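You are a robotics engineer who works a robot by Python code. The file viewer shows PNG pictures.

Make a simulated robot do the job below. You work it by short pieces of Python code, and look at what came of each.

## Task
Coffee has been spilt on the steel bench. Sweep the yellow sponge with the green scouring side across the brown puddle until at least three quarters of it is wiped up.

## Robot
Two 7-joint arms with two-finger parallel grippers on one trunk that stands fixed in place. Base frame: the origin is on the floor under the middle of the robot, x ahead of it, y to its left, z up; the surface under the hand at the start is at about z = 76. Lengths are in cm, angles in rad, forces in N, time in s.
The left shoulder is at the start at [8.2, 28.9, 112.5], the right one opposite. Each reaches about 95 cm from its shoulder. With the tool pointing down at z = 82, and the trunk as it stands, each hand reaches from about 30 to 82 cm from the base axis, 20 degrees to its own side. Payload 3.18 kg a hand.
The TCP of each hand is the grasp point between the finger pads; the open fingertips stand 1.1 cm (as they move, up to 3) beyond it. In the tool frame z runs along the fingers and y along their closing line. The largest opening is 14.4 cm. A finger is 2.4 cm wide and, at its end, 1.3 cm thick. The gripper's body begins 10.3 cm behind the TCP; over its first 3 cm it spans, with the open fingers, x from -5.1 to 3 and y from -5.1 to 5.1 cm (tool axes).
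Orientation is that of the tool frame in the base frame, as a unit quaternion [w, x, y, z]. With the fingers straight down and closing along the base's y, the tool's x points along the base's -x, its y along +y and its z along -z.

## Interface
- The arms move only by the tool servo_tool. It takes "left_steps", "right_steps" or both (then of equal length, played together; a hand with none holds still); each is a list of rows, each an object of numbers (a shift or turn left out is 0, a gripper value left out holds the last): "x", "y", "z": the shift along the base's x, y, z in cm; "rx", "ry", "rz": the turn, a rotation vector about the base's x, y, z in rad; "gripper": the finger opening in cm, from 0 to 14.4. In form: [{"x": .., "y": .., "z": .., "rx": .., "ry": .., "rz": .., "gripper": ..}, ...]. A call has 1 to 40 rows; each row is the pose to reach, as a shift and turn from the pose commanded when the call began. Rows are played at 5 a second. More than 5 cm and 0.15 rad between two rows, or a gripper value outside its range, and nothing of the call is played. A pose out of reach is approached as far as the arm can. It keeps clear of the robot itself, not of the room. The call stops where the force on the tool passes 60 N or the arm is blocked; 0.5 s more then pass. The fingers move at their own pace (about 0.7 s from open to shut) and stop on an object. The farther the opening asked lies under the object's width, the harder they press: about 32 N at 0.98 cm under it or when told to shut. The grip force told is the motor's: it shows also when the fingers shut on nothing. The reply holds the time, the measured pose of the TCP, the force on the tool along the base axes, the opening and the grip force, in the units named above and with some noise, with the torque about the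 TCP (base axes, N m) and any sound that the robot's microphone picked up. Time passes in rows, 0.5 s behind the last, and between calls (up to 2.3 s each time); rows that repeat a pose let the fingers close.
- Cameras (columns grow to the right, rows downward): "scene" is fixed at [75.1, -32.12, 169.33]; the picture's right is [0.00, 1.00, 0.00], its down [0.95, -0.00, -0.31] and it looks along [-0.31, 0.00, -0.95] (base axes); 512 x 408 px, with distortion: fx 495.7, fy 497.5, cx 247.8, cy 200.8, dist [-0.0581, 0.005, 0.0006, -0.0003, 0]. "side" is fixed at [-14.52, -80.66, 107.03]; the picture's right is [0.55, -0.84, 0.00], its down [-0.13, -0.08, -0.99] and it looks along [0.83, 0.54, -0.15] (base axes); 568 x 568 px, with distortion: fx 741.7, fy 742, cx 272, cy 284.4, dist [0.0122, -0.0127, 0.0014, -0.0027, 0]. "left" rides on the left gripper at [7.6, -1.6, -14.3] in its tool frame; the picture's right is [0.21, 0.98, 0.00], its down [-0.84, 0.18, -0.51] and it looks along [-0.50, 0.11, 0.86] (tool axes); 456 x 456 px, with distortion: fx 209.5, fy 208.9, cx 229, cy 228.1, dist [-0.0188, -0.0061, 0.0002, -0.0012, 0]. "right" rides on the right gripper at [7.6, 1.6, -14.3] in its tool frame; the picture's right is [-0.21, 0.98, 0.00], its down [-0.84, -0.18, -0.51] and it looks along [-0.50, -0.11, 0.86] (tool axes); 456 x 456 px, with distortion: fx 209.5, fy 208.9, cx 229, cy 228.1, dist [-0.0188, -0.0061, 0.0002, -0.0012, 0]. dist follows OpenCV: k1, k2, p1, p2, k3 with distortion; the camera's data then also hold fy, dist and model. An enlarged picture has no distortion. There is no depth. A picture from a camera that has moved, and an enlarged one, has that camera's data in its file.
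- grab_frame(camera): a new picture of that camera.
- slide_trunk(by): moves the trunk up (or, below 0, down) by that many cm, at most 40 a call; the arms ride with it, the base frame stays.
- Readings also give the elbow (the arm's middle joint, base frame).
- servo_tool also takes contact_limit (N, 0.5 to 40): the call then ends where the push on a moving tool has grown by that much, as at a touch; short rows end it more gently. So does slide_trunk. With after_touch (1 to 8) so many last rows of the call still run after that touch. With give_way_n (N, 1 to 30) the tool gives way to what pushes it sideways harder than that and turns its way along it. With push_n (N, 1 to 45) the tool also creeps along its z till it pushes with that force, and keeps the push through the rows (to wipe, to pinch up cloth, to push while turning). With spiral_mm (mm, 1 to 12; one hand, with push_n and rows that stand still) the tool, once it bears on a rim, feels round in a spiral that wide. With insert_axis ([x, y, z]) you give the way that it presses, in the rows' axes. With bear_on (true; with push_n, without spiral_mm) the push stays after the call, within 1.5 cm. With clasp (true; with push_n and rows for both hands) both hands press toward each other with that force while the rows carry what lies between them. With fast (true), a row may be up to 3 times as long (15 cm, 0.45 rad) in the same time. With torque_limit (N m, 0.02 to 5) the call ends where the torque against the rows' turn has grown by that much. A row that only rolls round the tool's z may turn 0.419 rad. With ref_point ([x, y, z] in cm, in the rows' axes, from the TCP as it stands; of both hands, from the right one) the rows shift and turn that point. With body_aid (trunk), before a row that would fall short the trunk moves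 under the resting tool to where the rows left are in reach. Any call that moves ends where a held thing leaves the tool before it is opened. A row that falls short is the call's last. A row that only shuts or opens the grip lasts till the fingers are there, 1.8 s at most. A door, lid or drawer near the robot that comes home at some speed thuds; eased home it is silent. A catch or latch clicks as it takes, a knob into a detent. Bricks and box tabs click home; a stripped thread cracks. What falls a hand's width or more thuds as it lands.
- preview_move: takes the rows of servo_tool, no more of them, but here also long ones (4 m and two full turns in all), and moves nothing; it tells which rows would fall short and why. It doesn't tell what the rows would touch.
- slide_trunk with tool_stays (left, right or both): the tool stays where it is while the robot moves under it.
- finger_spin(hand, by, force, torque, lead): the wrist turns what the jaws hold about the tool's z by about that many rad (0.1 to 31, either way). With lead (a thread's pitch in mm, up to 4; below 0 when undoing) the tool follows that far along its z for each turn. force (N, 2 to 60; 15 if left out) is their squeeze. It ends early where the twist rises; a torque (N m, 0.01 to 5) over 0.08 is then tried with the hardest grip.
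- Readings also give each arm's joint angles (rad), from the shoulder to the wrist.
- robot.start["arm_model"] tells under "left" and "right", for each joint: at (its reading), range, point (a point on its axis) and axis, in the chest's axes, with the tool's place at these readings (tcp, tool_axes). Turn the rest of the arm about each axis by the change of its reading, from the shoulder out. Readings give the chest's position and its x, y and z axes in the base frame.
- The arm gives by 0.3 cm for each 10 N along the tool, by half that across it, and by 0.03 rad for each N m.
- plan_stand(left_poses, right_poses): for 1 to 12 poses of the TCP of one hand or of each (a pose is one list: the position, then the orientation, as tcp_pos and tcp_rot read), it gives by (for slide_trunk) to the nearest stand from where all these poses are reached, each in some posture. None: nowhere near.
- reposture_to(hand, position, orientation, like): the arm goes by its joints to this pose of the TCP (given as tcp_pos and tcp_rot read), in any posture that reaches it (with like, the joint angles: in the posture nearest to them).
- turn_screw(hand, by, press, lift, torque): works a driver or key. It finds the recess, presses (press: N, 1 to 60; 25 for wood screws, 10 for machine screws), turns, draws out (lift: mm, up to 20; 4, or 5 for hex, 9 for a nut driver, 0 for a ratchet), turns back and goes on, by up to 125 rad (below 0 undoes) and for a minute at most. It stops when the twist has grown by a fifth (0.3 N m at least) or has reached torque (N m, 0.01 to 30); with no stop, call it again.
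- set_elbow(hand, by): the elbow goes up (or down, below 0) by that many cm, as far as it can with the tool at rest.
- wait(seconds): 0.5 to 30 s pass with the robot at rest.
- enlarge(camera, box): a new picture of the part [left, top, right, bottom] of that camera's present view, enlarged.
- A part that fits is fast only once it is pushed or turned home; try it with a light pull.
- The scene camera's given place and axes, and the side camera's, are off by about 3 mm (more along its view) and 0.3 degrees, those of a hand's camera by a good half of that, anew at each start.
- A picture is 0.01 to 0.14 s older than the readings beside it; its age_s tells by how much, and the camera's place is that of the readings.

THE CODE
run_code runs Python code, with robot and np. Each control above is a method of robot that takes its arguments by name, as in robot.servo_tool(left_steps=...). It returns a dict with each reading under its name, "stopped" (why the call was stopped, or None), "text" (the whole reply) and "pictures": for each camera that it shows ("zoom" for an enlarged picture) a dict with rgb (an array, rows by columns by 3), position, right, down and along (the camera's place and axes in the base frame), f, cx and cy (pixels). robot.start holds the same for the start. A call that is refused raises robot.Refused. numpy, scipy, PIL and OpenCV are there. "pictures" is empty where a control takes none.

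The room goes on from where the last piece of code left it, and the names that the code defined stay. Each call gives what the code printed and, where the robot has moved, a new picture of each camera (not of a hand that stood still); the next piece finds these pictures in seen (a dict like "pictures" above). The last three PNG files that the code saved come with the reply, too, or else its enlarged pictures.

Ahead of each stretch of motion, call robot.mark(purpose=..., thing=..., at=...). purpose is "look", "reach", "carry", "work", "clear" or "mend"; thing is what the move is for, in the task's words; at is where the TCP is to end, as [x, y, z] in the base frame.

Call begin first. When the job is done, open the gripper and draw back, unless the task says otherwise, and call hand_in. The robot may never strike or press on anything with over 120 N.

Request:
begin()

```text
The code runs in /workdir/runs/start0.
t: 0.0
left_tcp_pos: [49.44, -2.92, 99.41]
left_tcp_rot: [-0.001, 0.0, 1.0, 0.0]
left_contact_force: [-0.6, -0.1, -0.5]
left_moment: [-0.03, 0.0, -0.02]
left_gripper_width: 14.43
left_gripper_force: 0.1
left_joint angles: [2.042, 0.124, -1.613, 1.597, -1.862, 1.897, -2.286]
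left_elbow: [42.76, 30.21, 123.67]
right_tcp_pos: [37.4, -56.14, 106.11]
right_tcp_rot: [0.0, 0.001, 1.0, 0.0]
right_contact_force: [-0.4, 0.3, 0.2]
right_moment: [-0.01, 0.02, 0.02]
right_gripper_width: 14.36
right_gripper_force: 0.1
right_joint angles: [1.85, -0.166, 1.134, 1.963, 0.267, 2.513, 0.265]
right_elbow: [44.0, -25.83, 118.49]
trunk travel left (down, up): [-20.7, 16.2]
chest position: [6.17, -0.07, 112.8]
chest axes: [[0.9885, 0.0002, -0.1511], [-0.0002, 1.0, 0.0], [0.1511, 0.0, 0.9885]]
at 0 s; pictures: scene, right, left, side
```

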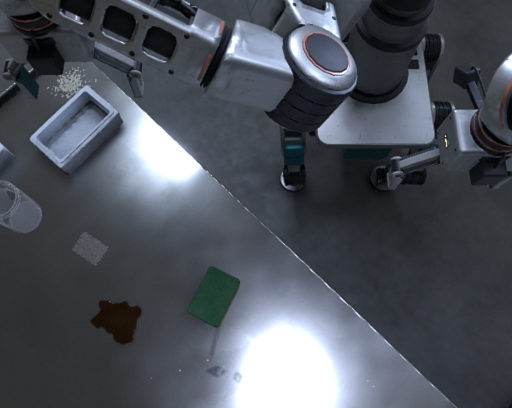

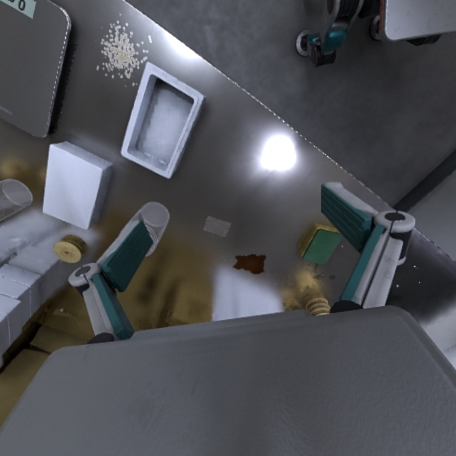

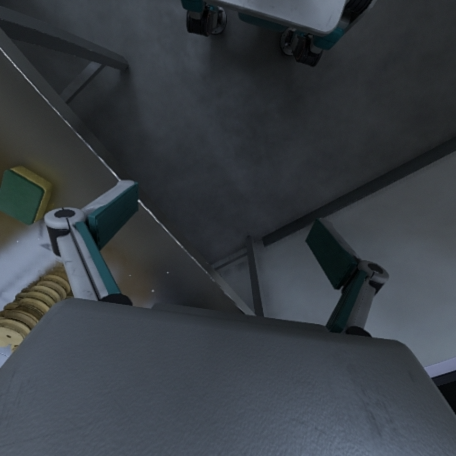

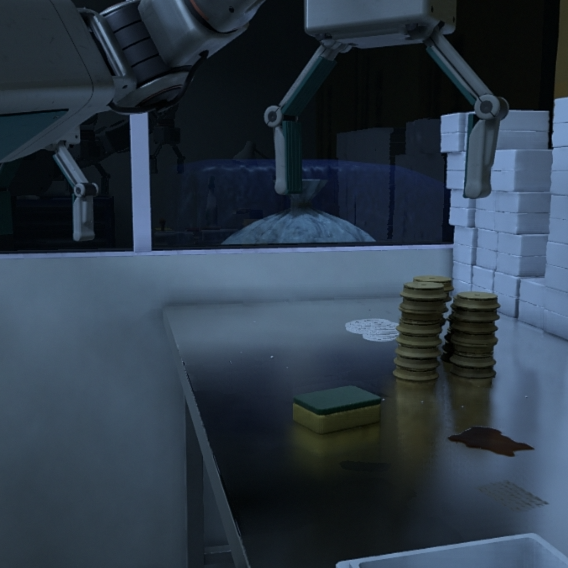

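```python
from PIL import Image
import cv2
print(robot.start.keys())
for k,v in robot.start['pictures'].items():
    print(k,{a:b for a,b in v.items() if a!='rgb'})
z1=robot.enlarge(camera='scene',box=[160,245,270,355])['pictures']['zoom']
z2=robot.enlarge(camera='scene',box=[65,265,175,375])['pictures']['zoom']
z3=robot.enlarge(camera='side',box=[270,340,410,480])['pictures']['zoom']
for i,z in enumerate([z1,z2,z3]):
    print(z['rgb'].shape,{a:b for a,b in z.items() if a!='rgb'})
    Image.fromarray(z['rgb']).save(f'z{i+1}.png')
```

```text
dict_keys(['stopped', 'text', 't', 'left_tcp_pos', 'left_tcp_rot', 'left_contact_force', 'left_moment', 'left_gripper_width', 'left_gripper_force', 'left_joint angles', 'left_elbow', 'right_tcp_pos', 'right_tcp_rot', 'right_contact_force', 'right_moment', 'right_gripper_width', 'right_gripper_force', 'right_joint angles', 'right_elbow', 'trunk travel left (down, up)', 'chest position', 'chest axes', 'pictures', 'arm_model'])
scene {'position': array([ 75.1 , -32.12, 169.33]), 'right': array([0.0021, 1.    , 0.    ]), 'down': array([ 0.9518, -0.002 , -0.3068]), 'along': array([-3.068e-01,  6.000e-04, -9.518e-01]), 'f': 495.7, 'cx': 247.8, 'cy': 200.8, 'fy': 497.5, 'dist': array([-0.0581,  0.005 ,  0.0006, -0.0003,  0.    ]), 'model': 'radial', 'age_s': 0.023}
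right {'position': array([ 29.8 , -54.46, 120.33]), 'right': array([2.078e-01, 9.782e-01, 1.000e-04]), 'down': array([ 0.8427, -0.1791,  0.5077]), 'along': array([ 0.4966, -0.1054, -0.8615]), 'f': 209.5, 'cx': 229.0, 'cy': 228.1, 'fy': 208.9, 'dist': array([-0.0188, -0.0061,  0.0002, -0.0012,  0.    ]), 'model': 'radial', 'age_s': 0.046}
left {'position': array([ 41.79,  -4.44, 113.68]), 'right': array([-2.095e-01,  9.778e-01, -2.000e-04]), 'down': array([0.8426, 0.1806, 0.5074]), 'along': array([ 0.4962,  0.1061, -0.8616]), 'f': 209.5, 'cx': 229.0, 'cy': 228.1, 'fy': 208.9, 'dist': array([-0.0188, -0.0061,  0.0002, -0.0012,  0.    ]), 'model': 'radial', 'age_s': 0.038}
side {'position': array([-14.52, -80.66, 107.03]), 'right': array([ 0.55  , -0.8352,  0.    ]), 'down': array([-0.1286, -0.0847, -0.9881]), 'along': array([ 0.8252,  0.5434, -0.154 ]), 'f': 741.7, 'cx': 272.0, 'cy': 284.4, 'fy': 742.0, 'dist': array([ 0.0122, -0.0127,  0.0014, -0.0027,  0.    ]), 'model': 'radial', 'age_s': 0.036}
(410, 512, 3) {'position': array([ 75.1 , -32.12, 169.33]), 'right': array([0.0021, 1.    , 0.    ]), 'down': array([ 0.9518, -0.002 , -0.3068]), 'along': array([-3.068e-01,  6.000e-04, -9.518e-01]), 'f': 1836.3, 'cx': 378.3, 'cy': -163.4, 'age_s': 0.023}
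(410, 512, 3) {'position': array([ 75.1 , -32.12, 169.33]), 'right': array([0.0021, 1.    , 0.    ]), 'down': array([ 0.9518, -0.002 , -0.3068]), 'along': array([-3.068e-01,  6.000e-04, -9.518e-01]), 'f': 1813.8, 'cx': 728.7, 'cy': -234.6, 'age_s': 0.023}
(568, 568, 3) {'position': array([-14.52, -80.66, 107.03]), 'right': array([ 0.55  , -0.8352,  0.    ]), 'down': array([-0.1286, -0.0847, -0.9881]), 'along': array([ 0.8252,  0.5434, -0.154 ]), 'f': 3005.6, 'cx': 8.0, 'cy': -224.3, 'age_s': 0.036}
at 0 s; pictures: z1.png, z2.png, z3.png
```

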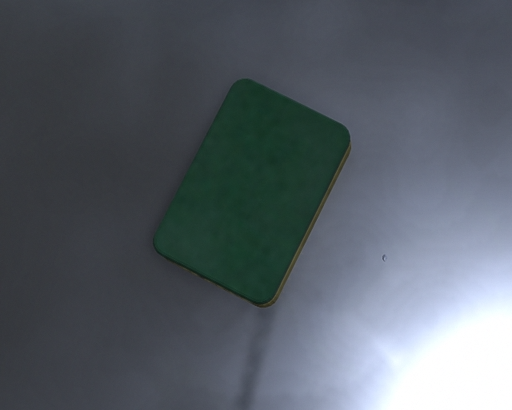

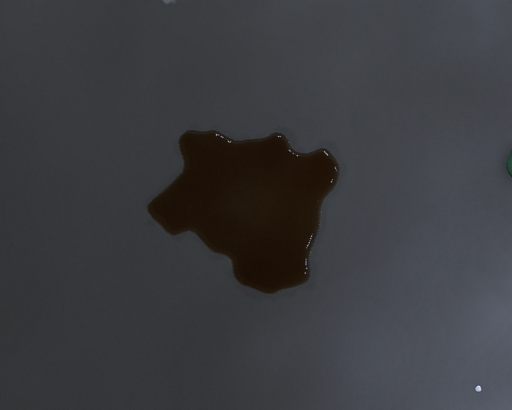

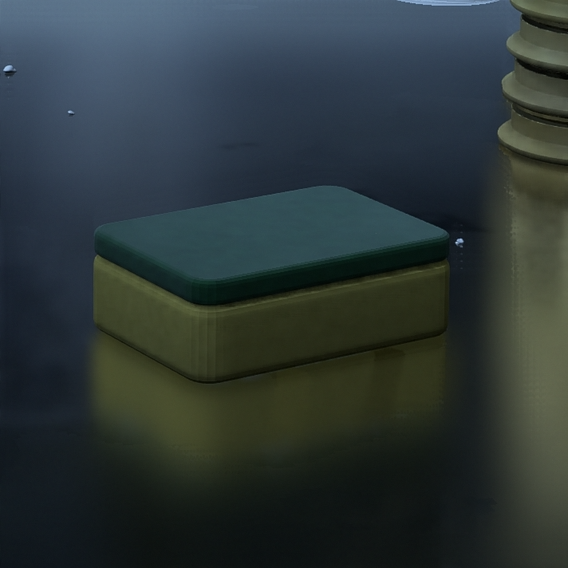

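```python
def ray(c,u,v):
    if 'dist' in c:
        K=np.array([[c['f'],0,c['cx']],[0,c.get('fy',c['f']),c['cy']],[0,0,1.]])
        x,y=cv2.undistortPoints(np.array([[[u,v]]],float),K,np.array(c['dist']))[0,0]
    else:
        x,y=(u-c['cx'])/c['f'],(v-c['cy'])/c['f']
    d=x*np.array(c['right'])+y*np.array(c['down'])+np.array(c['along'])
    return np.array(c['position']),d/np.linalg.norm(d)
def onz(c,u,v,z):
    p,d=ray(c,u,v); return p+d*(z-p[2])/d[2]
def proj(c,P):
    d=np.array(P,float)-c['position']
    x,y,z=d@c['right'],d@c['down'],d@c['along']
    if 'dist' in c:
        K=np.array([[c['f'],0,c['cx']],[0,c.get('fy',c['f']),c['cy']],[0,0,1.]])
        return cv2.projectPoints(np.array([[x,y,z]]),np.zeros(3),np.zeros(3),K,np.array(c['dist']))[0][0,0]
    return np.array([c['cx']+c['f']*x/z,c['cy']+c['f']*y/z])
def tri(obs):
    A=np.zeros((3,3));b=np.zeros(3);rs=[]
    for c,u,v in obs:
        p,d=ray(c,u,v);M=np.eye(3)-np.outer(d,d);A+=M;b+=M@p;rs.append((M,p))
    P=np.linalg.solve(A,b)
    return P.round(2),[round(float(np.linalg.norm(M@(P-p))),2) for M,p in rs]
np.set_printoptions(suppress=True,precision=2)
S=robot.start['pictures']
sc=[(238,73),(356,130),(270,309),(148,249)]
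for z in (79,79.5):
    print(z,[onz(z1,*p,z) for p in sc])
    print([proj(z3,onz(z1,*p,z)) for p in sc])
print('puddle',onz(z2,250,205,76))
z4=robot.enlarge(camera='side',box=[430,380,550,500])['pictures']['zoom']
z5=robot.enlarge(camera='right',box=[200,190,360,350])['pictures']['zoom']
z6=robot.enlarge(camera='left',box=[0,150,100,250])['pictures']['zoom']
for i,z in enumerate([z4,z5,z6]):
    Image.fromarray(z['rgb']).save(f'z{i+4}.png')
for nm,uv in dict(stack1=(416,380),stack2=(473,378),patch=(512,493),puddle=(490,440),white=(375,328)).items():
    print(nm,onz(S['side'],*uv,76))
for nm,uv in dict(patch=(90,248),cup=(28,218),tray=(70,170)).items():
    print(nm,onz(S['scene'],*uv,76))
```

```text
79 [array([ 58.29, -39.05,  79.  ]), array([ 61.13, -33.19,  79.  ]), array([ 69.66, -37.28,  79.  ]), array([ 66.84, -43.21,  79.  ])]
[array([190.93, 287.2 ]), array([ 71.75, 228.68]), array([318.87, 183.12]), array([448.89, 236.01])]
79.5 [array([ 58.39, -39.01,  79.5 ]), array([ 61.21, -33.18,  79.5 ]), array([ 69.69, -37.25,  79.5 ]), array([ 66.89, -43.14,  79.5 ])]
[array([191.55, 269.5 ]), array([ 72.98, 212.34]), array([318.76, 167.82]), array([448.06, 219.51])]
puddle [ 68.13 -56.11  76.  ]
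stack1 [ 86.49 -39.81  76.  ]
stack2 [ 92.23 -46.55  76.  ]
patch [ 55.07 -62.73  76.  ]
puddle [ 68.01 -56.59  76.  ]
white [116.32 -18.86  76.  ]
patch [ 54.49 -62.55  76.  ]
cup [ 48.47 -75.55  76.  ]
tray [ 38.37 -68.21  76.  ]
at 0 s; pictures: z4.png, z5.png, z6.png
```

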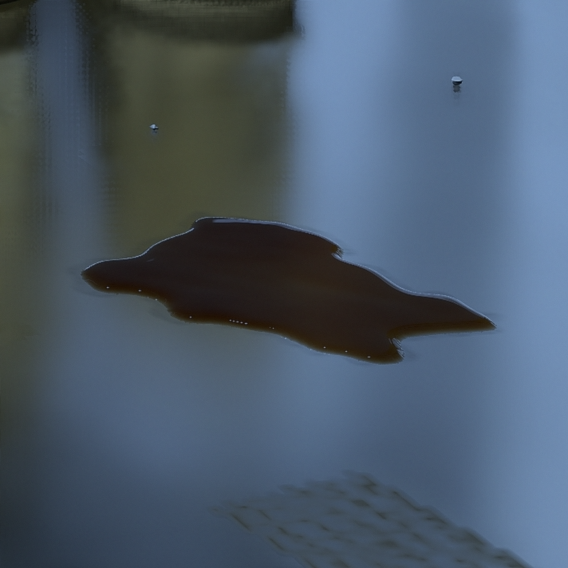

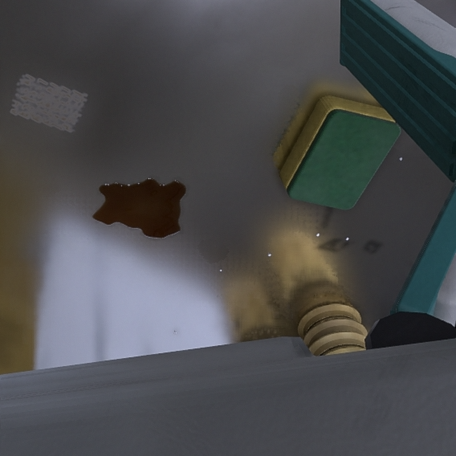

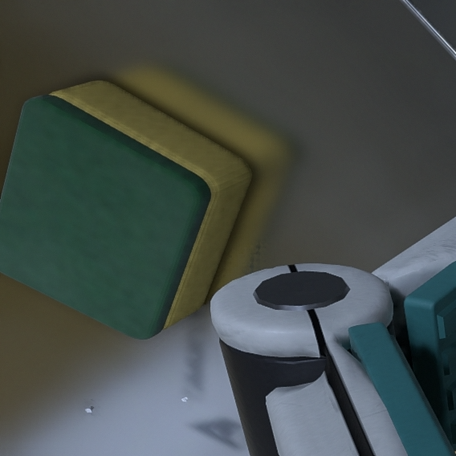

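```python
from scipy.spatial.transform import Rotation as R
def pmask(c):
    im=c['rgb'].astype(int)
    m=((im[...,0]-im[...,2])>12)&((im[...,0]-im[...,1])>6)
    m=cv2.morphologyEx(m.astype(np.uint8),cv2.MORPH_CLOSE,np.ones((5,5),np.uint8))
    return m
m=pmask(z2)
cs,_=cv2.findContours(m,cv2.RETR_EXTERNAL,cv2.CHAIN_APPROX_NONE)
c=max(cs,key=cv2.contourArea)[:,0]
PO=np.array([onz(z2,u,v,76)[:2] for u,v in c])
A0=cv2.contourArea(PO.astype(np.float32));print('area',A0,PO.min(0),PO.max(0))
for a in range(-60,41,10):
    t=np.radians(a);e=np.array([np.cos(t),np.sin(t)]);n=np.array([-np.sin(t),np.cos(t)])
    print(a,np.ptp(PO@e).round(1),np.ptp(PO@n).round(1))
# sponge rect
im=z1['rgb'].astype(int)
g=((im[...,1]-im[...,0])>12)&((im[...,1]-im[...,2])>4)
cs,_=cv2.findContours(g.astype(np.uint8),cv2.RETR_EXTERNAL,cv2.CHAIN_APPROX_NONE)
c=max(cs,key=cv2.contourArea)[:,0]
SO=np.array([onz(z1,u,v,79)[:2] for u,v in c],np.float32)
print(cv2.minAreaRect(SO))
print('tip',tri([(z2,148,209),(z4,495,326),(z5,92,216)]))
print('speck',tri([(z2,478,388),(z4,154,127),(z5,220,270)]))
print('bottom corner',onz(z3,205,382,76),'top',onz(z3,205,283,79.1))
def quat(yaw):
    q=(R.from_rotvec([0,0,yaw])*R.from_quat([0,1,0,0])).as_quat();return [q[3],q[0],q[1],q[2]]
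yaw=np.radians(-25.8)
poses=[[64,-38.2,80]+quat(yaw),[71.5,-48,80]+quat(yaw),[68,-56,80]+quat(yaw),[64.5,-64,80]+quat(yaw),[68,-63,80]+quat(0),[68,-63,84]+quat(0)]
print(robot.plan_stand(right_poses=poses)['text'])
p0=np.array(robot.start['right_tcp_pos'])
rows=[dict(x=p[0]-p0[0],y=p[1]-p0[1],z=p[2]-p0[2],rz=(yaw if i<4 else 0)) for i,p in enumerate(poses)]
print(robot.preview_move(right_steps=rows)['text'])
print(robot.start['arm_model']['right'])
```

```text
area 45.69756732272799 [ 64.51 -61.18] [ 72.32 -51.89]
-60 9.1 9.5
-50 8.6 9.7
-40 7.9 9.7
-30 7.4 9.4
-20 7.3 8.9
-10 7.5 8.9
0 7.8 9.3
10 8.5 9.4
20 9.0 9.4
30 9.5 9.1
40 9.7 8.6
((63.979515075683594, -38.2486686706543), (6.480519771575928, 9.465741157531738), 63.73373794555664)
tip (array([ 68.21, -61.47,  75.71]), [0.18, 0.23, 0.23])
speck (array([ 77.83, -47.97,  75.51]), [3.68, 1.89, 1.81])
bottom corner [ 58.84 -39.25  76.  ] top [ 58.58 -39.36  79.1 ]
by: -20.0
right hand would fall short: row 1, 2, 3 (row 1: the arm would meet the robot's body; short by 35.6 cm and 0.384 rad; another posture of the arm reaches the last pose; with body_aid the robot looks for a place from which the rows are in reach)
{'at': [1.8504, -0.16668, 1.13516, 1.96262, 0.26791, 2.51345, 0.26529], 'range': [[-1.15192, 2.96706], [-0.40143, 2.56563], [-2.56563, 2.56563], [0.03491, 2.51327], [-2.86234, 2.86234], [-2.86234, 2.86234], [-3.00197, 3.00197]], 'point': [[2.0, -21.56, 0.0], [2.0, -28.86, 0.0], [12.35, -27.05, 2.97], [36.59, -25.62, 11.3], [35.75, -35.77, 15.95], [28.07, -56.1, 23.02], [28.91, -56.1, 17.58]], 'axis': [[0.0, -1.0, 0.0], [0.2759, 0.0, -0.9612], [0.9479, 0.1659, 0.2721], [0.3174, -0.4162, -0.8521], [-0.336, -0.8896, 0.3093], [0.3002, -0.8356, -0.46], [0.1512, 0.0, -0.9885]], 'slides': [False, False, False, False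, False, False, False], 'tcp': [31.87, -56.1, -1.8], 'tool_axes': [[-0.9885, -0.0002, -0.1512], [-0.0002, 1.0, -0.0001], [0.1512, 0.0, -0.9885]]}
at 0 s; pictures: scene, side
```

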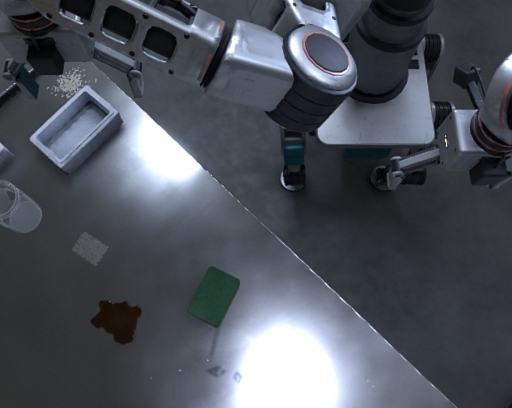

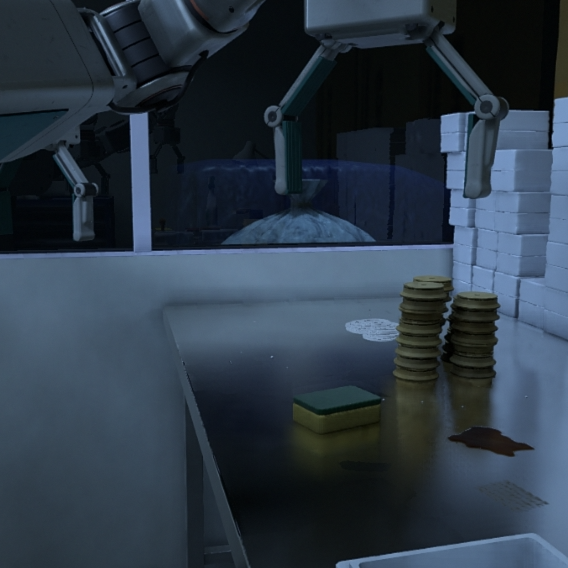

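```python
for p in poses+[[64,-38.2,90]+quat(yaw),[66,-61,80]+quat(yaw),[70,-51,84]+quat(yaw)]:
    print(np.array(p[:3]),robot.plan_stand(right_poses=[p])['text'])
def prev(pts):
    rows=[dict(x=p[0]-p0[0],y=p[1]-p0[1],z=p[2]-p0[2],rz=p[3]) for p in pts]
    return robot.preview_move(right_steps=rows)['text']
print(1,prev([(64,-38.2,90,yaw)]))
print(2,prev([(64,-38.2,90,0)]))
print(3,prev([(50,-50,98,0),(64,-38.2,88,yaw),(64,-38.2,80,yaw)]))
print(4,prev([(42,-56,98,0),(52,-48,92,yaw/2),(64,-38.2,88,yaw),(64,-38.2,80,yaw)]))
print(5,prev([(50,-56,104,0),(60,-45,94,yaw/2),(64,-38.2,88,yaw),(64,-38.2,80,yaw)]))
```

```text
[ 64.  -38.2  80. ] by: -10.0
[ 71.5 -48.   80. ] by: -20.0
[ 68 -56  80] by: -20.0
[ 64.5 -64.   80. ] by: -20.0
[ 68 -63  80] by: -20.0
[ 68 -63  84] by: -20.0
[ 64.  -38.2  90. ] by: 0.0
[ 66 -61  80] by: -20.0
[ 70 -51  84] by: -20.0
1 right hand would fall short: row 1 (row 1: the arm would meet the robot's body; short by 29.2 cm and 0.367 rad; another posture of the arm reaches the last pose; with body_aid the robot looks for a place from which the rows are in reach)
2 right hand would fall short: row 1 (row 1: the arm would meet the robot's body; short by 29.2 cm and 0.0 rad; another posture of the arm reaches the last pose; with body_aid the robot looks for a place from which the rows are in reach)
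3 right hand would fall short: row 1, 2, 3 (row 1: the arm would meet the robot's body; short by 8.1 cm and 0.0 rad; another posture of the arm reaches the last pose; with body_aid the robot looks for a place from which the rows are in reach)
4 right hand would fall short: row 2, 3, 4 (row 2: the arm would meet the robot's body; short by 10.3 cm and 0.175 rad; another posture of the arm reaches the last pose; with body_aid the robot looks for a place from which the rows are in reach)
5 right hand would fall short: row 2, 3, 4 (row 2: the arm would meet the robot's body; short by 10.7 cm and 0.122 rad; another posture of the arm reaches the last pose; with body_aid the robot looks for a place from which the rows are in reach)
at 0 s; pictures: scene, side
```

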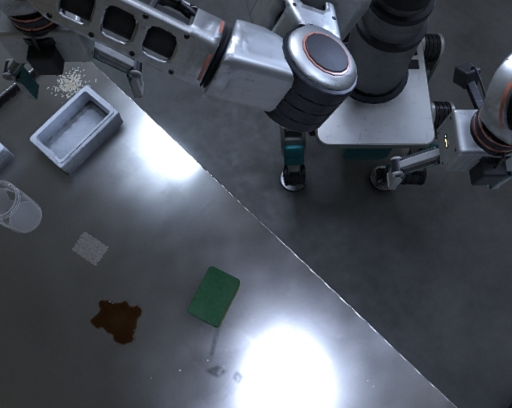

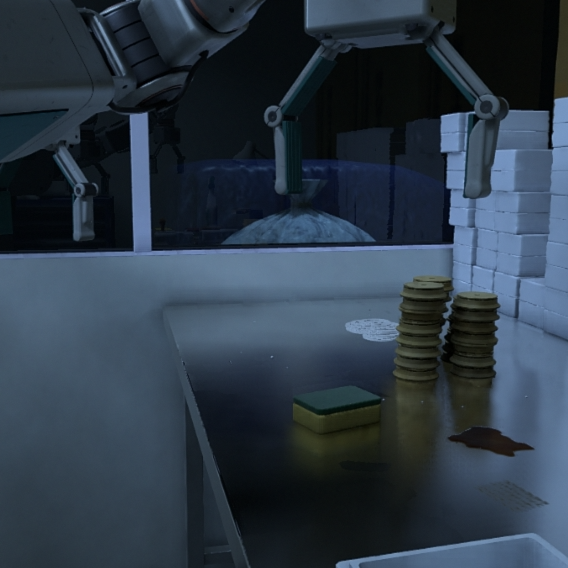

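```python
from scipy.optimize import least_squares
AM=robot.start['arm_model']
def fk(q,hand='right',st=robot.start):
    M=AM[hand];Rm=np.eye(3);t=np.zeros(3);pts=[]
    for i in range(7):
        p=np.array(M['point'][i]);a=np.array(M['axis'][i]);a=a/np.linalg.norm(a)
        pts.append(Rm@p+t)
        Ri=R.from_rotvec(a*(q[i]-M['at'][i])).as_matrix()
        t=Rm@(p-Ri@p)+t;Rm=Rm@Ri
    C=np.array(st['chest axes']).T;cp=np.array(st['chest position'])
    return C@(Rm@np.array(M['tcp'])+t)+cp, C@Rm@np.array(M['tool_axes']).T, np.array([C@p+cp for p in pts])
q0=np.array(robot.start['right_joint angles'])
print(fk(q0)); print('left',fk(robot.start['left_joint angles'],'left')[2])
lo,hi=np.array(AM['right']['range']).T
def Rt(y): return (R.from_rotvec([0,0,y])*R.from_quat([0,1,0,0])).as_matrix()
def ik(P,y,qi,q3=None,st=robot.start):
    def f(q):
        p,Rr,_=fk(q,st=st)
        e=list(p-P)+list(30*R.from_matrix(Rr@Rt(y).T).as_rotvec())
        return e+([10*(q[2]-q3)] if q3 is not None else list(0.05*(q-qi)))
    r=least_squares(f,np.clip(qi,lo+1e-3,hi-1e-3),bounds=(lo,hi));return r.x,np.linalg.norm(r.fun[:6])
rng=np.random.default_rng(0)
sols=[]
for q3 in np.arange(-2.5,2.6,0.5):
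    got=[]
    for k in range(8):
        qi=q0.copy() if k==0 else rng.uniform(lo,hi); qi[2]=q3
        q,e=ik(np.array([64,-38.25,88]),yaw,qi,q3)
        if e<0.02 and abs(q[2]-q3)<.02 and not any(np.abs(q-g).max()<.1 for g in got):
            got.append(q);print(q,'elbow',fk(q)[2][3],'dist',np.abs(q-q0).max().round(2))
    sols+=got
```

```text
(array([ 37.35, -56.19, 106.22]), array([[-1.,  0., -0.],
       [ 0.,  1., -0.],
       [ 0., -0., -1.]]), array([[  8.15, -21.63, 112.5 ],
       [  8.15, -28.93, 112.5 ],
       [ 18.83, -27.12, 113.87],
       [ 44.06, -25.71, 118.43],
       [ 43.92, -35.85, 123.16],
       [ 37.38, -56.17, 131.33],
       [ 37.38, -56.17, 125.83]]))
left [[  8.14  21.49 112.5 ]
 [  8.14  28.79 112.5 ]
 [ 18.43  30.14 115.9 ]
 [ 42.84  30.19 123.84]
 [ 46.94  19.81 124.72]
 [ 49.36  -2.91 124.49]
 [ 49.35  -2.91 119.  ]]
[ 2.28  0.65 -2.5   1.45  2.5  -1.32  1.28] elbow [ 35.02 -49.54 126.21] dist 3.84
[ 2.28  0.65 -2.5   1.45 -1.39  1.32 -2.61] elbow [ 35.03 -49.53 126.21] dist 3.63
[ 2.01  0.82 -2.    1.45 -1.85  1.65 -2.62] elbow [ 34.44 -53.5  118.79] dist 3.13
[ 2.01  0.82 -2.    1.45  2.29 -1.65  1.52] elbow [ 34.43 -53.51 118.79] dist 4.17
[ 1.69  0.86 -1.5   1.45  2.19 -1.97  1.69] elbow [ 34.37 -54.36 111.81] dist 4.48
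[ 1.69  0.86 -1.5   1.45 -2.24  1.97 -2.75] elbow [ 34.38 -54.35 111.81] dist 3.01
[ 1.38  0.78 -1.    1.45  2.15 -2.35  1.87] elbow [ 34.71 -52.78 104.73] dist 4.86
[-0.8   2.56  0.5   1.45  2.6  -1.23  1.18] elbow [ 35.33 -47.55 128.29] dist 3.74
[ 2.28 -0.27  2.5   1.45  0.49  1.19  2.57] elbow [ 39.73 -21.14 129.13] dist 2.31
[ 2.28 -0.27  2.5   1.45 -2.   -1.19  0.08] elbow [ 39.73 -21.13 129.13] dist 3.7
at 0 s; pictures: none, as the robot has not moved
```

```python
def pathinfo(qa,qb):
    Pa,Pb=fk(qa)[0],fk(qb)[0];dev=0;zs=[];el=[];tilt=[];L=0;last=Pa
    for s in np.linspace(0,1,41):
        p,Rr,pts=fk(qa+s*(qb-qa));d=Pb-Pa;u=np.clip((p-Pa)@d/(d@d),0,1)
        dev=max(dev,np.linalg.norm(p-Pa-u*d));zs.append(p[2]);el.append(pts[3][2]);tilt.append(np.degrees(np.arccos(np.clip(-Rr[2,2],-1,1))));L+=np.linalg.norm(p-last);last=p
    return dict(dev=round(dev,1),L=round(L),zmin=round(min(zs),1),elb=round(min(el),1),tilt=round(max(tilt)))
for yy in (yaw,yaw+np.pi):
  for z in (88,92):
    for q3 in (-1.0,-1.25,-1.5,-1.75,-2.0):
        q,e=ik(np.array([64,-38.25,z]),yy,np.array([2.01,.82,q3,1.45,-1.85,1.65,-2.62+(yy-yaw)]),q3)
        print(round(yy,2),z,q,round(e,2),{k:float(v) for k,v in pathinfo(q0,q).items()})
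for q3 in (-1.5,-2):
  for P in [(64,-38.25,80),(71.5,-48,80),(68,-56,80),(64.5,-64,80)]:
    q,e=ik(np.array(P),yaw,np.array([2.01,.82,q3,1.45,-1.85,1.65,-2.62]),q3);print(P,q,round(e,2),fk(q)[2][3])
print('elbow-in family')
for P in [(50,-50,98),(64,-38.25,88),(64,-38.25,80),(71.5,-48,80),(68,-56,80),(64.5,-64,80)]:
    q,e=ik(np.array(P),yaw,np.array([2.28,-.27,2.5,1.45,.49,1.19,2.57]),2.5);print(P,q,round(e,2),fk(q)[2][3])
```

```text
-0.45 88 [ 1.38  0.79 -1.01  1.45 -2.72  2.34 -3.  ] 0.07 {'dev': 45.7, 'L': 136.0, 'zmin': 88.0, 'elb': 104.8, 'tilt': 71.0}
-0.45 88 [ 1.53  0.83 -1.25  1.45 -2.47  2.14 -2.85] 0.0 {'dev': 48.5, 'L': 143.0, 'zmin': 88.0, 'elb': 108.3, 'tilt': 68.0}
-0.45 88 [ 1.69  0.86 -1.5   1.45 -2.24  1.97 -2.75] 0.0 {'dev': 51.5, 'L': 151.0, 'zmin': 88.0, 'elb': 111.8, 'tilt': 66.0}
-0.45 88 [ 1.85  0.85 -1.75  1.45 -2.04  1.81 -2.67] 0.0 {'dev': 54.5, 'L': 158.0, 'zmin': 88.0, 'elb': 115.3, 'tilt': 64.0}
-0.45 88 [ 2.01  0.82 -2.    1.45 -1.85  1.65 -2.62] 0.0 {'dev': 57.5, 'L': 166.0, 'zmin': 88.0, 'elb': 118.4, 'tilt': 64.0}
-0.45 92 [ 1.48  0.81 -1.06  1.46 -2.68  2.38 -3.  ] 0.52 {'dev': 46.0, 'L': 133.0, 'zmin': 91.9, 'elb': 107.4, 'tilt': 67.0}
-0.45 92 [ 1.6   0.83 -1.25  1.44 -2.49  2.24 -2.91] 0.0 {'dev': 48.4, 'L': 139.0, 'zmin': 92.0, 'elb': 110.2, 'tilt': 65.0}
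-0.45 92 [ 1.76  0.85 -1.5   1.44 -2.25  2.06 -2.8 ] 0.0 {'dev': 51.3, 'L': 147.0, 'zmin': 92.0, 'elb': 113.7, 'tilt': 63.0}
-0.45 92 [ 1.92  0.84 -1.75  1.44 -2.04  1.89 -2.72] 0.0 {'dev': 54.3, 'L': 155.0, 'zmin': 92.0, 'elb': 117.1, 'tilt': 62.0}
-0.45 92 [ 2.08  0.81 -2.    1.44 -1.84  1.73 -2.67] 0.0 {'dev': 57.3, 'L': 162.0, 'zmin': 92.0, 'elb': 118.4, 'tilt': 61.0}
2.69 88 [ 1.38  0.78 -1.    1.45 -2.73  2.35  0.13] 0.0 {'dev': 45.6, 'L': 135.0, 'zmin': 88.0, 'elb': 104.7, 'tilt': 71.0}
2.69 88 [ 1.53  0.83 -1.25  1.45 -2.47  2.14  0.29] 0.0 {'dev': 48.5, 'L': 143.0, 'zmin': 88.0, 'elb': 108.3, 'tilt': 68.0}
2.69 88 [ 1.69  0.86 -1.5   1.45 -2.24  1.97  0.39] 0.0 {'dev': 51.5, 'L': 150.0, 'zmin': 88.0, 'elb': 111.8, 'tilt': 66.0}
2.69 88 [ 1.85  0.85 -1.75  1.45 -2.04  1.81  0.47] 0.0 {'dev': 54.5, 'L': 158.0, 'zmin': 88.0, 'elb': 115.3, 'tilt': 64.0}
2.69 88 [ 2.01  0.82 -2.    1.45 -1.85  1.65  0.52] 0.0 {'dev': 57.5, 'L': 166.0, 'zmin': 88.0, 'elb': 118.4, 'tilt': 64.0}
2.69 92 [ 1.45  0.78 -1.    1.44 -2.78  2.46  0.05] 0.0 {'dev': 45.4, 'L': 132.0, 'zmin': 92.0, 'elb': 106.7, 'tilt': 68.0}
2.69 92 [ 1.6   0.83 -1.25  1.44 -2.49  2.24  0.23] 0.0 {'dev': 48.4, 'L': 139.0, 'zmin': 92.0, 'elb': 110.2, 'tilt': 65.0}
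2.69 92 [ 1.76  0.85 -1.5   1.44 -2.25  2.06  0.35] 0.0 {'dev': 51.3, 'L': 147.0, 'zmin': 92.0, 'elb': 113.7, 'tilt': 63.0}
2.69 92 [ 1.92  0.84 -1.75  1.44 -2.04  1.89  0.42] 0.0 {'dev': 54.3, 'L': 155.0, 'zmin': 92.0, 'elb': 117.1, 'tilt': 62.0}
2.69 92 [ 2.08  0.81 -2.    1.44 -1.84  1.73  0.48] 0.0 {'dev': 57.3, 'L': 162.0, 'zmin': 92.0, 'elb': 118.4, 'tilt': 61.0}
(64, -38.25, 80) [ 1.55  0.84 -1.5   1.42 -2.24  1.8  -2.67] 0.0 [ 34.32 -54.03 108.05]
(71.5, -48, 80) [ 1.59  0.74 -1.54  0.94 -2.17  1.74 -3.  ] 1.18 [ 36.99 -51.03 108.68]
(68, -56, 80) [ 1.59  0.92 -1.58  1.07 -2.13  1.67 -3.  ] 2.54 [ 32.42 -56.06 109.32]
(64.5, -64, 80) [ 1.6   1.08 -1.62  1.15 -2.1   1.59 -3.  ] 4.55 [ 27.85 -59.59 109.94]
(64, -38.25, 80) [ 1.86  0.8  -2.    1.42 -1.86  1.5  -2.55] 0.0 [ 35.38 -53.17 114.94]
(71.5, -48, 80) [ 1.78  0.67 -2.    0.86 -1.73  1.55 -3.  ] 0.31 [ 38.42 -49.38 112.99]
(68, -56, 80) [ 1.82  0.86 -2.02  1.01 -1.77  1.5  -3.  ] 1.64 [ 33.95 -54.78 113.55]
(64.5, -64, 80) [ 1.85  1.03 -2.05  1.1  -1.82  1.44 -3.  ] 3.7 [ 29.4  -58.62 113.77]
elbow-in family
(50, -50, 98) [ 2.71 -0.02  2.5   1.82  0.17  1.06  2.47] 0.0 [ 30.18 -29.93 141.62]
(64, -38.25, 88) [ 2.28 -0.27  2.5   1.45  0.49  1.19  2.57] 0.0 [ 39.73 -21.14 129.13]
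(64, -38.25, 80) [ 2.13 -0.26  2.5   1.42  0.64  1.07  2.56] 0.0 [ 41.91 -21.36 124.22]
(71.5, -48, 80) [1.94 0.06 2.5  0.83 0.33 1.31 2.66] 0.0 [ 44.08 -32.95 117.76]
(68, -56, 80) [1.96 0.19 2.5  0.87 0.31 1.28 2.54] 0.0 [ 43.13 -37.58 118.54]
(64.5, -64, 80) [1.96 0.34 2.5  0.81 0.26 1.3  2.43] 0.0 [ 41.46 -42.94 117.9 ]
at 0 s; pictures: none, as the robot has not moved
```

```python
def prev2(pts,lefts):
    rows=[dict(x=p[0]-p0[0],y=p[1]-p0[1],z=p[2]-p0[2],rz=p[3]) for p in pts]
    return robot.preview_move(right_steps=rows,left_steps=lefts)['text']
print('left away',prev2([(40,-55,105,0),(64,-38.2,88,yaw),(64,-38.2,80,yaw)],[dict(y=20)]*3))
def line(a,b,n): return [tuple(np.array(a)+(np.array(b)-np.array(a))*(i+1)/n) for i in range(n)]
st=tuple(p0)+(0,)
print('fine',prev(line(st,(64,-38.2,88,yaw),14)+line((64,-38.2,88,yaw),(64,-38.2,80,yaw),3)))
print('via far',prev(line(st,(66,-54,92,yaw),10)+line((66,-54,92,yaw),(64,-38.2,86,yaw),8)+line((64,-38.2,86,yaw),(64,-38.2,80,yaw),3)))
print('via far2',prev(line(st,(72,-50,90,yaw),10)+line((72,-50,90,yaw),(64,-38.2,86,yaw),8)+line((64,-38.2,86,yaw),(64,-38.2,80,yaw),3)))
```

```text
left away right hand would fall short: row 2, 3 (row 2: the arm would meet the robot's body; short by 30.1 cm and 0.401 rad; another posture of the arm reaches the last pose; with body_aid the robot looks for a place from which the rows are in reach)
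fine right hand would fall short: row 3, 4, 5, 6, 7, 8, 9, 10, 11, 12, 13, 14, 15, 16, 17 (row 3: the arm would meet the robot's body; short by 1.7 cm and 0.017 rad; another posture of the arm reaches the last pose; with body_aid the robot looks for a place from which the rows are in reach)
via far right hand would fall short: row 14, 15, 16, 17, 18, 19, 20, 21 (row 14: the arm would meet the robot's body; short by 0.5 cm and 0.0 rad; another posture of the arm reaches the last pose; with body_aid the robot looks for a place from which the rows are in reach)
via far2 right hand would fall short: row 15, 16, 17, 18, 19, 20, 21 (row 15: the arm would meet the robot's body; short by 1.8 cm and 0.0 rad; another posture of the arm reaches the last pose; with body_aid the robot looks for a place from which the rows are in reach)
at 0 s; pictures: scene, side
```

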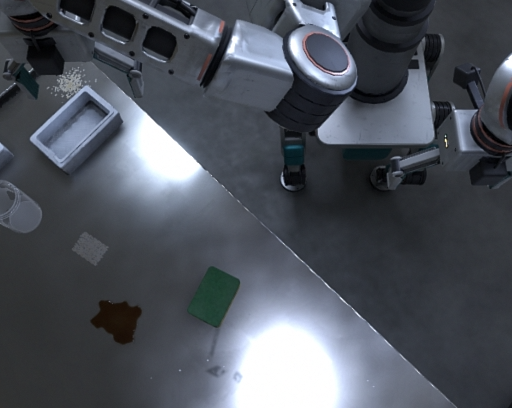

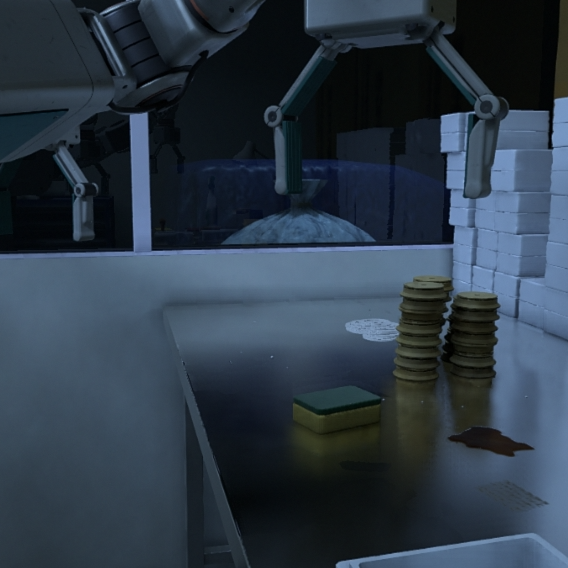

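```python
import re,time
def mkrows(P,Rs,pstart,Rstart):
    rows=[]
    for p,Rr in zip(P,Rs):
        rv=R.from_matrix(Rr@Rstart.T).as_rotvec();d=np.array(p)-pstart
        rows.append(dict(x=float(d[0]),y=float(d[1]),z=float(d[2]),rx=float(rv[0]),ry=float(rv[1]),rz=float(rv[2])))
    return rows
def approach(ctrl,end,tilt,n=20,peak=1.0):
    P=[];Rs=[]
    for i in range(1,n+1):
        s=i/n;p=(1-s)**2*p0+2*s*(1-s)*np.array(ctrl)+s*s*np.array(end)
        P.append(p);Rs.append(R.from_rotvec(np.array(tilt)*np.sin(np.pi*s**peak)).as_matrix()@Rt(yaw*s))
    return P,Rs
t0=time.time()
for ctrl in [(52,-47,95),(60,-52,88),(72,-54,88),(82,-52,88)]:
  for tilt in [(0,0,0),(-.15,-.4,0),(-.3,-.7,0),(.1,.25,0),(.35,0,0)]:
    P,Rs=approach(ctrl,(64,-38.25,84),tilt)
    P+=[np.array([64,-38.25,80])];Rs+=[Rt(yaw)]
    tx=robot.preview_move(right_steps=mkrows(P,Rs,p0,Rt(0)))['text']
    print(ctrl,tilt,tx[tx.find('('):][:110] if '(' in tx else tx)
print(time.time()-t0)
```

```text
(52, -47, 95) (0, 0, 0) (row 4: the arm would meet the robot's body; short by 1.8 cm and 0.017 rad; another posture of the arm reaches
(52, -47, 95) (-0.15, -0.4, 0) (row 4: the arm would meet the robot's body; short by 1.8 cm and 0.052 rad; another posture of the arm reaches
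(52, -47, 95) (-0.3, -0.7, 0) (row 3: the arm would meet the robot's body; short by 0.8 cm and 0.035 rad; another posture of the arm reaches
(52, -47, 95) (0.1, 0.25, 0) (row 4: the arm would meet the robot's body; short by 0.6 cm and 0.017 rad; another posture of the arm reaches
(52, -47, 95) (0.35, 0, 0) (row 4: the arm would meet the robot's body; short by 0.9 cm and 0.017 rad; another posture of the arm reaches
(60, -52, 88) (0, 0, 0) (row 7: the arm would meet the robot's body; short by 0.6 cm and 0.0 rad; another posture of the arm reaches t
(60, -52, 88) (-0.15, -0.4, 0) (row 5: the arm would meet the robot's body; short by 2.6 cm and 0.052 rad; another posture of the arm reaches
(60, -52, 88) (-0.3, -0.7, 0) (row 4: the arm would meet the robot's body; short by 2.4 cm and 0.087 rad; another posture of the arm reaches
(60, -52, 88) (0.1, 0.25, 0) (row 15: the arm would meet the robot's body; short by 1.6 cm and 0.035 rad; another posture of the arm reache
(60, -52, 88) (0.35, 0, 0) (row 15: the arm would meet the robot's body; short by 0.6 cm and 0.017 rad; another posture of the arm reache
(72, -54, 88) (0, 0, 0) (row 14: the arm would meet the robot's body; short by 1.4 cm and 0.017 rad; another posture of the arm reache
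(72, -54, 88) (-0.15, -0.4, 0) (row 5: the arm would meet the robot's body; short by 0.5 cm and 0.017 rad; another posture of the arm reaches
(72, -54, 88) (-0.3, -0.7, 0) (row 4: the arm would meet the robot's body; short by 1.9 cm and 0.052 rad; another posture of the arm reaches
(72, -54, 88) (0.1, 0.25, 0) (row 17: the arm would meet the robot's body; short by 0.6 cm and 0.017 rad; another posture of the arm reache
(72, -54, 88) (0.35, 0, 0) (row 17: the arm would meet the robot's body; short by 0.7 cm and 0.035 rad; another posture of the arm reache
(82, -52, 88) (0, 0, 0) (row 17: the arm would meet the robot's body; short by 1.5 cm and 0.017 rad; another posture of the arm reache
(82, -52, 88) (-0.15, -0.4, 0) (row 5: the arm would meet the robot's body; short by 0.9 cm and 0.017 rad; another posture of the arm reaches
(82, -52, 88) (-0.3, -0.7, 0) (row 4: the arm would meet the robot's body; short by 2.4 cm and 0.07 rad; another posture of the arm reaches 
(82, -52, 88) (0.1, 0.25, 0) (row 18: the arm would meet the robot's body; short by 0.9 cm and 0.017 rad; another posture of the arm reache
(82, -52, 88) (0.35, 0, 0) (row 18: the arm would meet the robot's body; short by 1.5 cm and 0.052 rad; another posture of the arm reache
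8.763327360153198
at 0 s; pictures: scene, side
```

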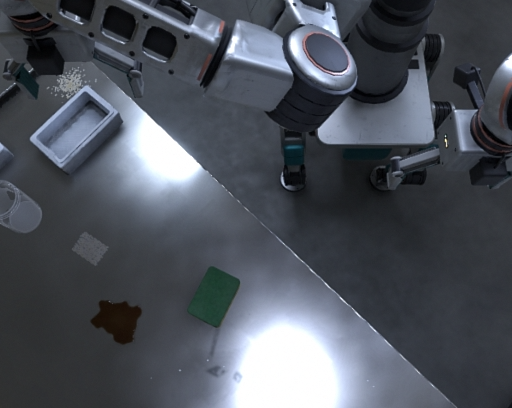

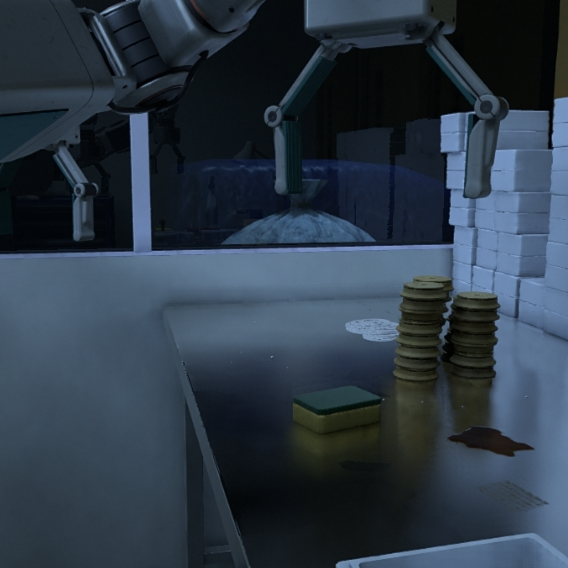

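```python
lo_s,hi_s=lo.copy(),hi.copy();lo[6]=-4.5
for q3 in (-1.5,-1.9,-2.2):
  for yy in (-26,-45,-60):
    out=[]
    for P in [(71,-49.5,83),(71,-49.5,80),(68.2,-56.2,80),(65,-63,80)]:
        q,e=ik(np.array(P),np.radians(yy),np.array([2.01,.82,q3,1.45,-1.85,1.65,-2.62]),q3);out.append((float(q[3].round(2)),float(q[6].round(2))))
    print(q3,yy,out)
lo[:]=lo_s
print('cup rim',tri([(S['scene'],3,199),(S['right'],126,250)]), 'cup base',tri([(S['scene'],28,218),(S['right'],154,217)]))
for u,v,P in [(423,285,(89,-38.5)),(476,295,(95,-45.5))]:
    p,d=ray(S['side'],u,v);print('stack top',p+d*(P[0]-p[0])/d[0])
zz=robot.enlarge(camera='right',box=[0,40,260,300])['pictures']['zoom']
```

```text
-1.5 -26 [(0.86, -3.14), (0.83, -3.12), (0.85, -3.22), (0.82, -3.34)]
-1.5 -45 [(0.86, -2.81), (0.83, -2.79), (0.85, -2.89), (0.82, -3.01)]
-1.5 -60 [(0.86, -2.55), (0.83, -2.53), (0.85, -2.63), (0.82, -2.75)]
-1.9 -26 [(0.86, -3.07), (0.83, -3.06), (0.85, -3.16), (0.82, -3.29)]
-1.9 -45 [(0.86, -2.74), (0.83, -2.73), (0.85, -2.83), (0.82, -2.96)]
-1.9 -60 [(0.86, -2.48), (0.83, -2.46), (0.85, -2.57), (0.82, -2.7)]
-2.2 -26 [(0.86, -3.06), (0.83, -3.04), (0.85, -3.14), (0.82, -3.28)]
-2.2 -45 [(0.86, -2.72), (0.83, -2.71), (0.85, -2.81), (0.82, -2.94)]
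-2.2 -60 [(0.86, -2.46), (0.83, -2.45), (0.85, -2.55), (0.82, -2.68)]
cup rim (array([ 48.26, -75.99,  89.16]), [1.53, 1.53]) cup base (array([ 48.45, -76.03,  76.23]), [0.53, 0.53])
stack top [ 89.   -39.45  89.94]
stack top [ 95.   -45.59  88.15]
at 0 s; pictures: 052_zoom.png
```

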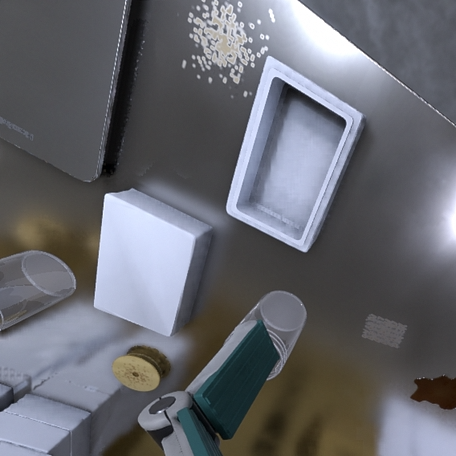

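```python
yaw=np.radians(-26.2)
SP=np.array([64.0,-38.3])
qL,e=ik(np.array([*SP,95]),yaw,np.array([2.01,.82,-1.75,1.45,-1.85,1.65,-2.62]),-1.75);print(qL,e)
robot.mark(purpose='reach',thing='yellow sponge with the green scouring side',at=[64.0,-38.3,95.0])
try:
    r=robot.reposture_to(hand='right',position=[64.0,-38.3,95.0],orientation=[float(v) for v in quat(yaw)],like=[float(v) for v in qL])
    print(r['text'])
except robot.Refused as ex: print('refused',ex)
```

```text
[ 1.97  0.84 -1.75  1.42 -2.05  1.96 -2.75] 6.122016849463046e-14
t: 8.1
left_tcp_pos: [49.44, -2.91, 99.43]
left_tcp_rot: [-0.001, 0.0, 1.0, 0.0]
left_contact_force: [0.0, 0.1, 0.3]
left_moment: [0.03, -0.02, 0.0]
left_gripper_width: 14.43
left_gripper_force: 0.1
left_joint angles: [2.046, 0.126, -1.611, 1.597, -1.862, 1.899, -2.286]
left_elbow: [42.74, 30.37, 123.93]
right_tcp_pos: [63.86, -38.24, 95.1]
right_tcp_rot: [-0.002, 0.228, 0.974, 0.002]
right_contact_force: [0.3, -0.3, -0.3]
right_moment: [0.01, 0.01, 0.0]
right_gripper_width: 14.41
right_gripper_force: 0.2
right_joint angles: [1.988, 0.836, -1.768, 1.419, -2.03, 1.95, -2.749]
right_elbow: [34.12, -53.78, 118.68]
trunk travel left (down, up): [-20.7, 16.2]
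chest position: [6.21, 0.0, 112.56]
chest axes: [[0.9881, 0.0, -0.1536], [0.0, 1.0, -0.0001], [0.1536, 0.0001, 0.9881]]
at 8 s; pictures: scene, right, side
```

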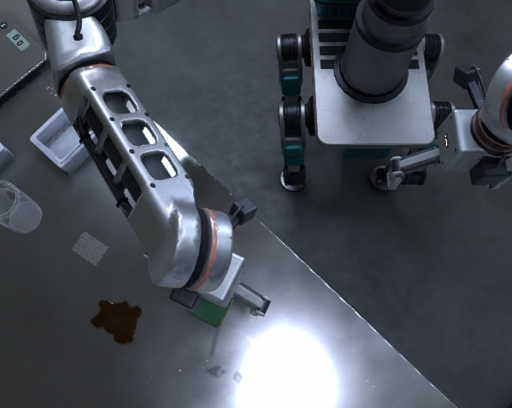

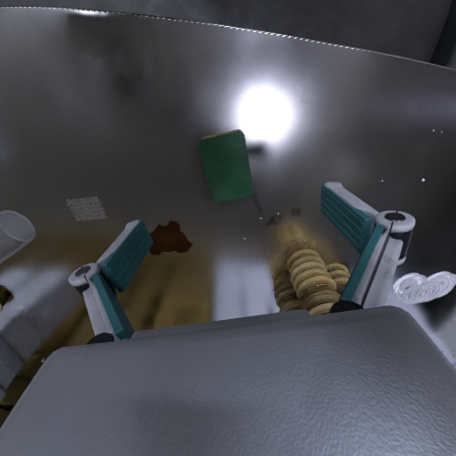

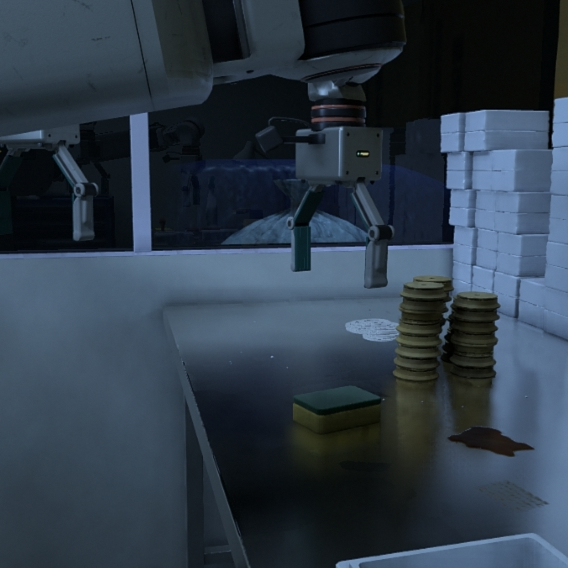

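```python
z7=robot.enlarge(camera='right',box=[170,110,280,220])['pictures']['zoom']
z8=robot.enlarge(camera='right',box=[125,195,215,285])['pictures']['zoom']
im=z7['rgb'].astype(int)
g=((im[...,1]-im[...,0])>10)&((im[...,1]-im[...,2])>2)
g=cv2.morphologyEx(g.astype(np.uint8),cv2.MORPH_OPEN,np.ones((5,5),np.uint8))
cs,_=cv2.findContours(g,cv2.RETR_EXTERNAL,cv2.CHAIN_APPROX_NONE)
c=max(cs,key=cv2.contourArea)[:,0]
for z in (78.7,79,79.3):
    print(z,cv2.minAreaRect(np.array([onz(z7,u,v,z)[:2] for u,v in c],np.float32)))
pc=np.array([64,-38.3,95.]);y2=np.radians(-52)
P=[(64,-38.3,80),(64.5,-39,84),(71,-49,83),(71,-49,80),(68,-56,80),(64.5,-64,80),(64.5,-64,84),(64,-38.3,84),(64,-38.3,80)]
Rs=[Rt(yaw)]*2+[Rt(y2)]*5+[Rt(yaw)]*2
print(robot.preview_move(right_steps=mkrows(P,Rs,pc,Rt(yaw)))['text'])
```

```text
78.7 ((64.04928588867188, -38.673187255859375), (6.478607177734375, 9.51615047454834), 63.38584899902344)
79 ((63.99005126953125, -38.62287139892578), (6.414862155914307, 9.422516822814941), 63.38587188720703)
79.3 ((63.93082809448242, -38.57256317138672), (6.351113319396973, 9.328886032104492), 63.38584899902344)
every row is in reach
at 8 s; pictures: scene, side, 055_zoom.png, 056_zoom.png
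```

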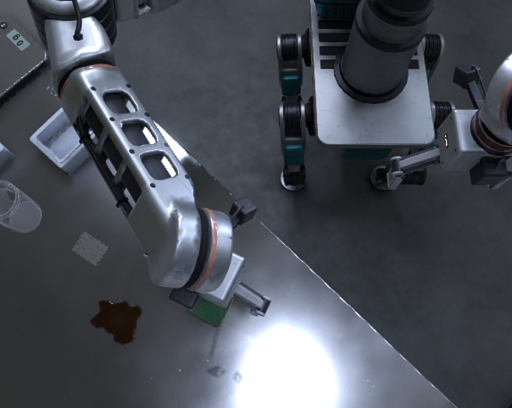

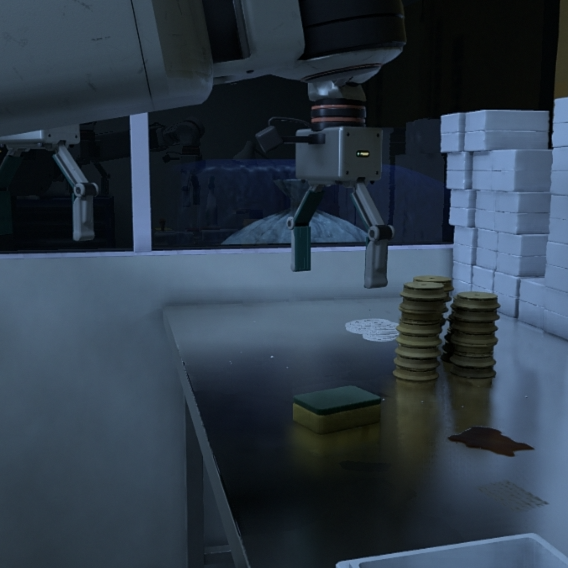

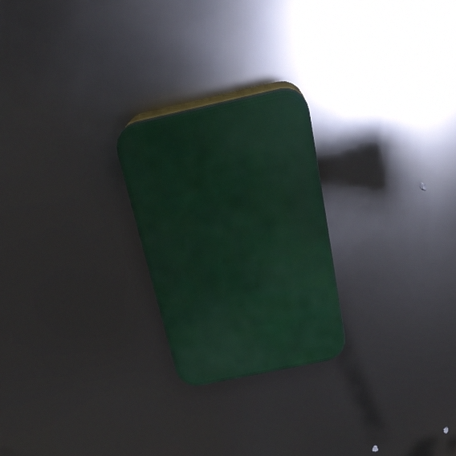

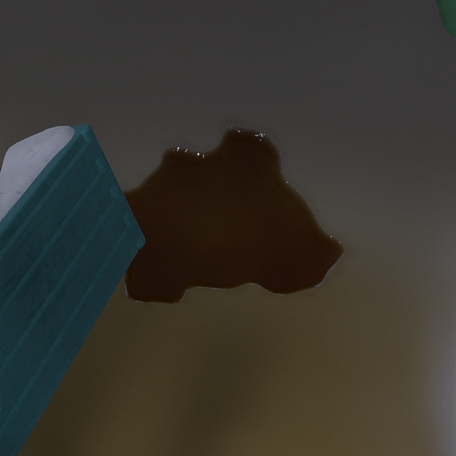

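```python
cur=dict(p=np.array([64,-38.3,95.]),y=yaw)
def go(P,Y,G=None,**kw):
    rows=mkrows(P,[Rt(y) for y in Y],cur['p'],Rt(cur['y']))
    if G is not None:
        for r_,g_ in zip(rows,G):
            if g_ is not None: r_['gripper']=float(g_)
    r=robot.servo_tool(right_steps=rows,**kw)
    cur['p']=np.array(P[-1],float);cur['y']=Y[-1]
    print('\n'.join(l for l in r['text'].split('\n') if not l.startswith(('left','trunk','chest axes'))));print('stopped:',r['stopped'])
    return r
ease=lambda s:s*s*(3-2*s)
G0=np.array([64.05,-38.55,79.75]);yg=np.radians(-26.4)
robot.mark(purpose='reach',thing='yellow sponge with the green scouring side',at=G0.tolist())
n=8;ss=[ease((i+1)/n) for i in range(n)]
P=[cur['p']+s*(G0-cur['p']) for s in ss]+[G0]*2
Y=[yaw+s*(yg-yaw) for s in ss]+[yg]*2
G=[13,11.5,10,9,9,9,9,9,5.6,5.6]
r=go(P,Y,G)
za=robot.enlarge(camera='side',box=[270,330,410,470])['pictures']['zoom']
```

```text
t: 11.0
right_tcp_pos: [64.13, -38.42, 79.74]
right_tcp_rot: [-0.001, 0.228, 0.974, 0.0]
right_contact_force: [0.5, 0.0, 1.7]
right_mean force: [0.25, -0.05, 1.03]
right_moment: [0.02, 0.02, 0.01]
right_gripper_width: 5.71
right_gripper_force: 3.3
right_joint angles: [1.707, 0.84, -1.751, 1.419, -2.047, 1.651, -2.599]
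right_elbow: [34.75, -53.94, 111.31]
right joints allow a turn about the tool's z of: [5.934, -0.349]
chest position: [6.19, 0.0, 112.56]
stopped: None
at 11 s; pictures: scene, right, side, 060_zoom.png
```

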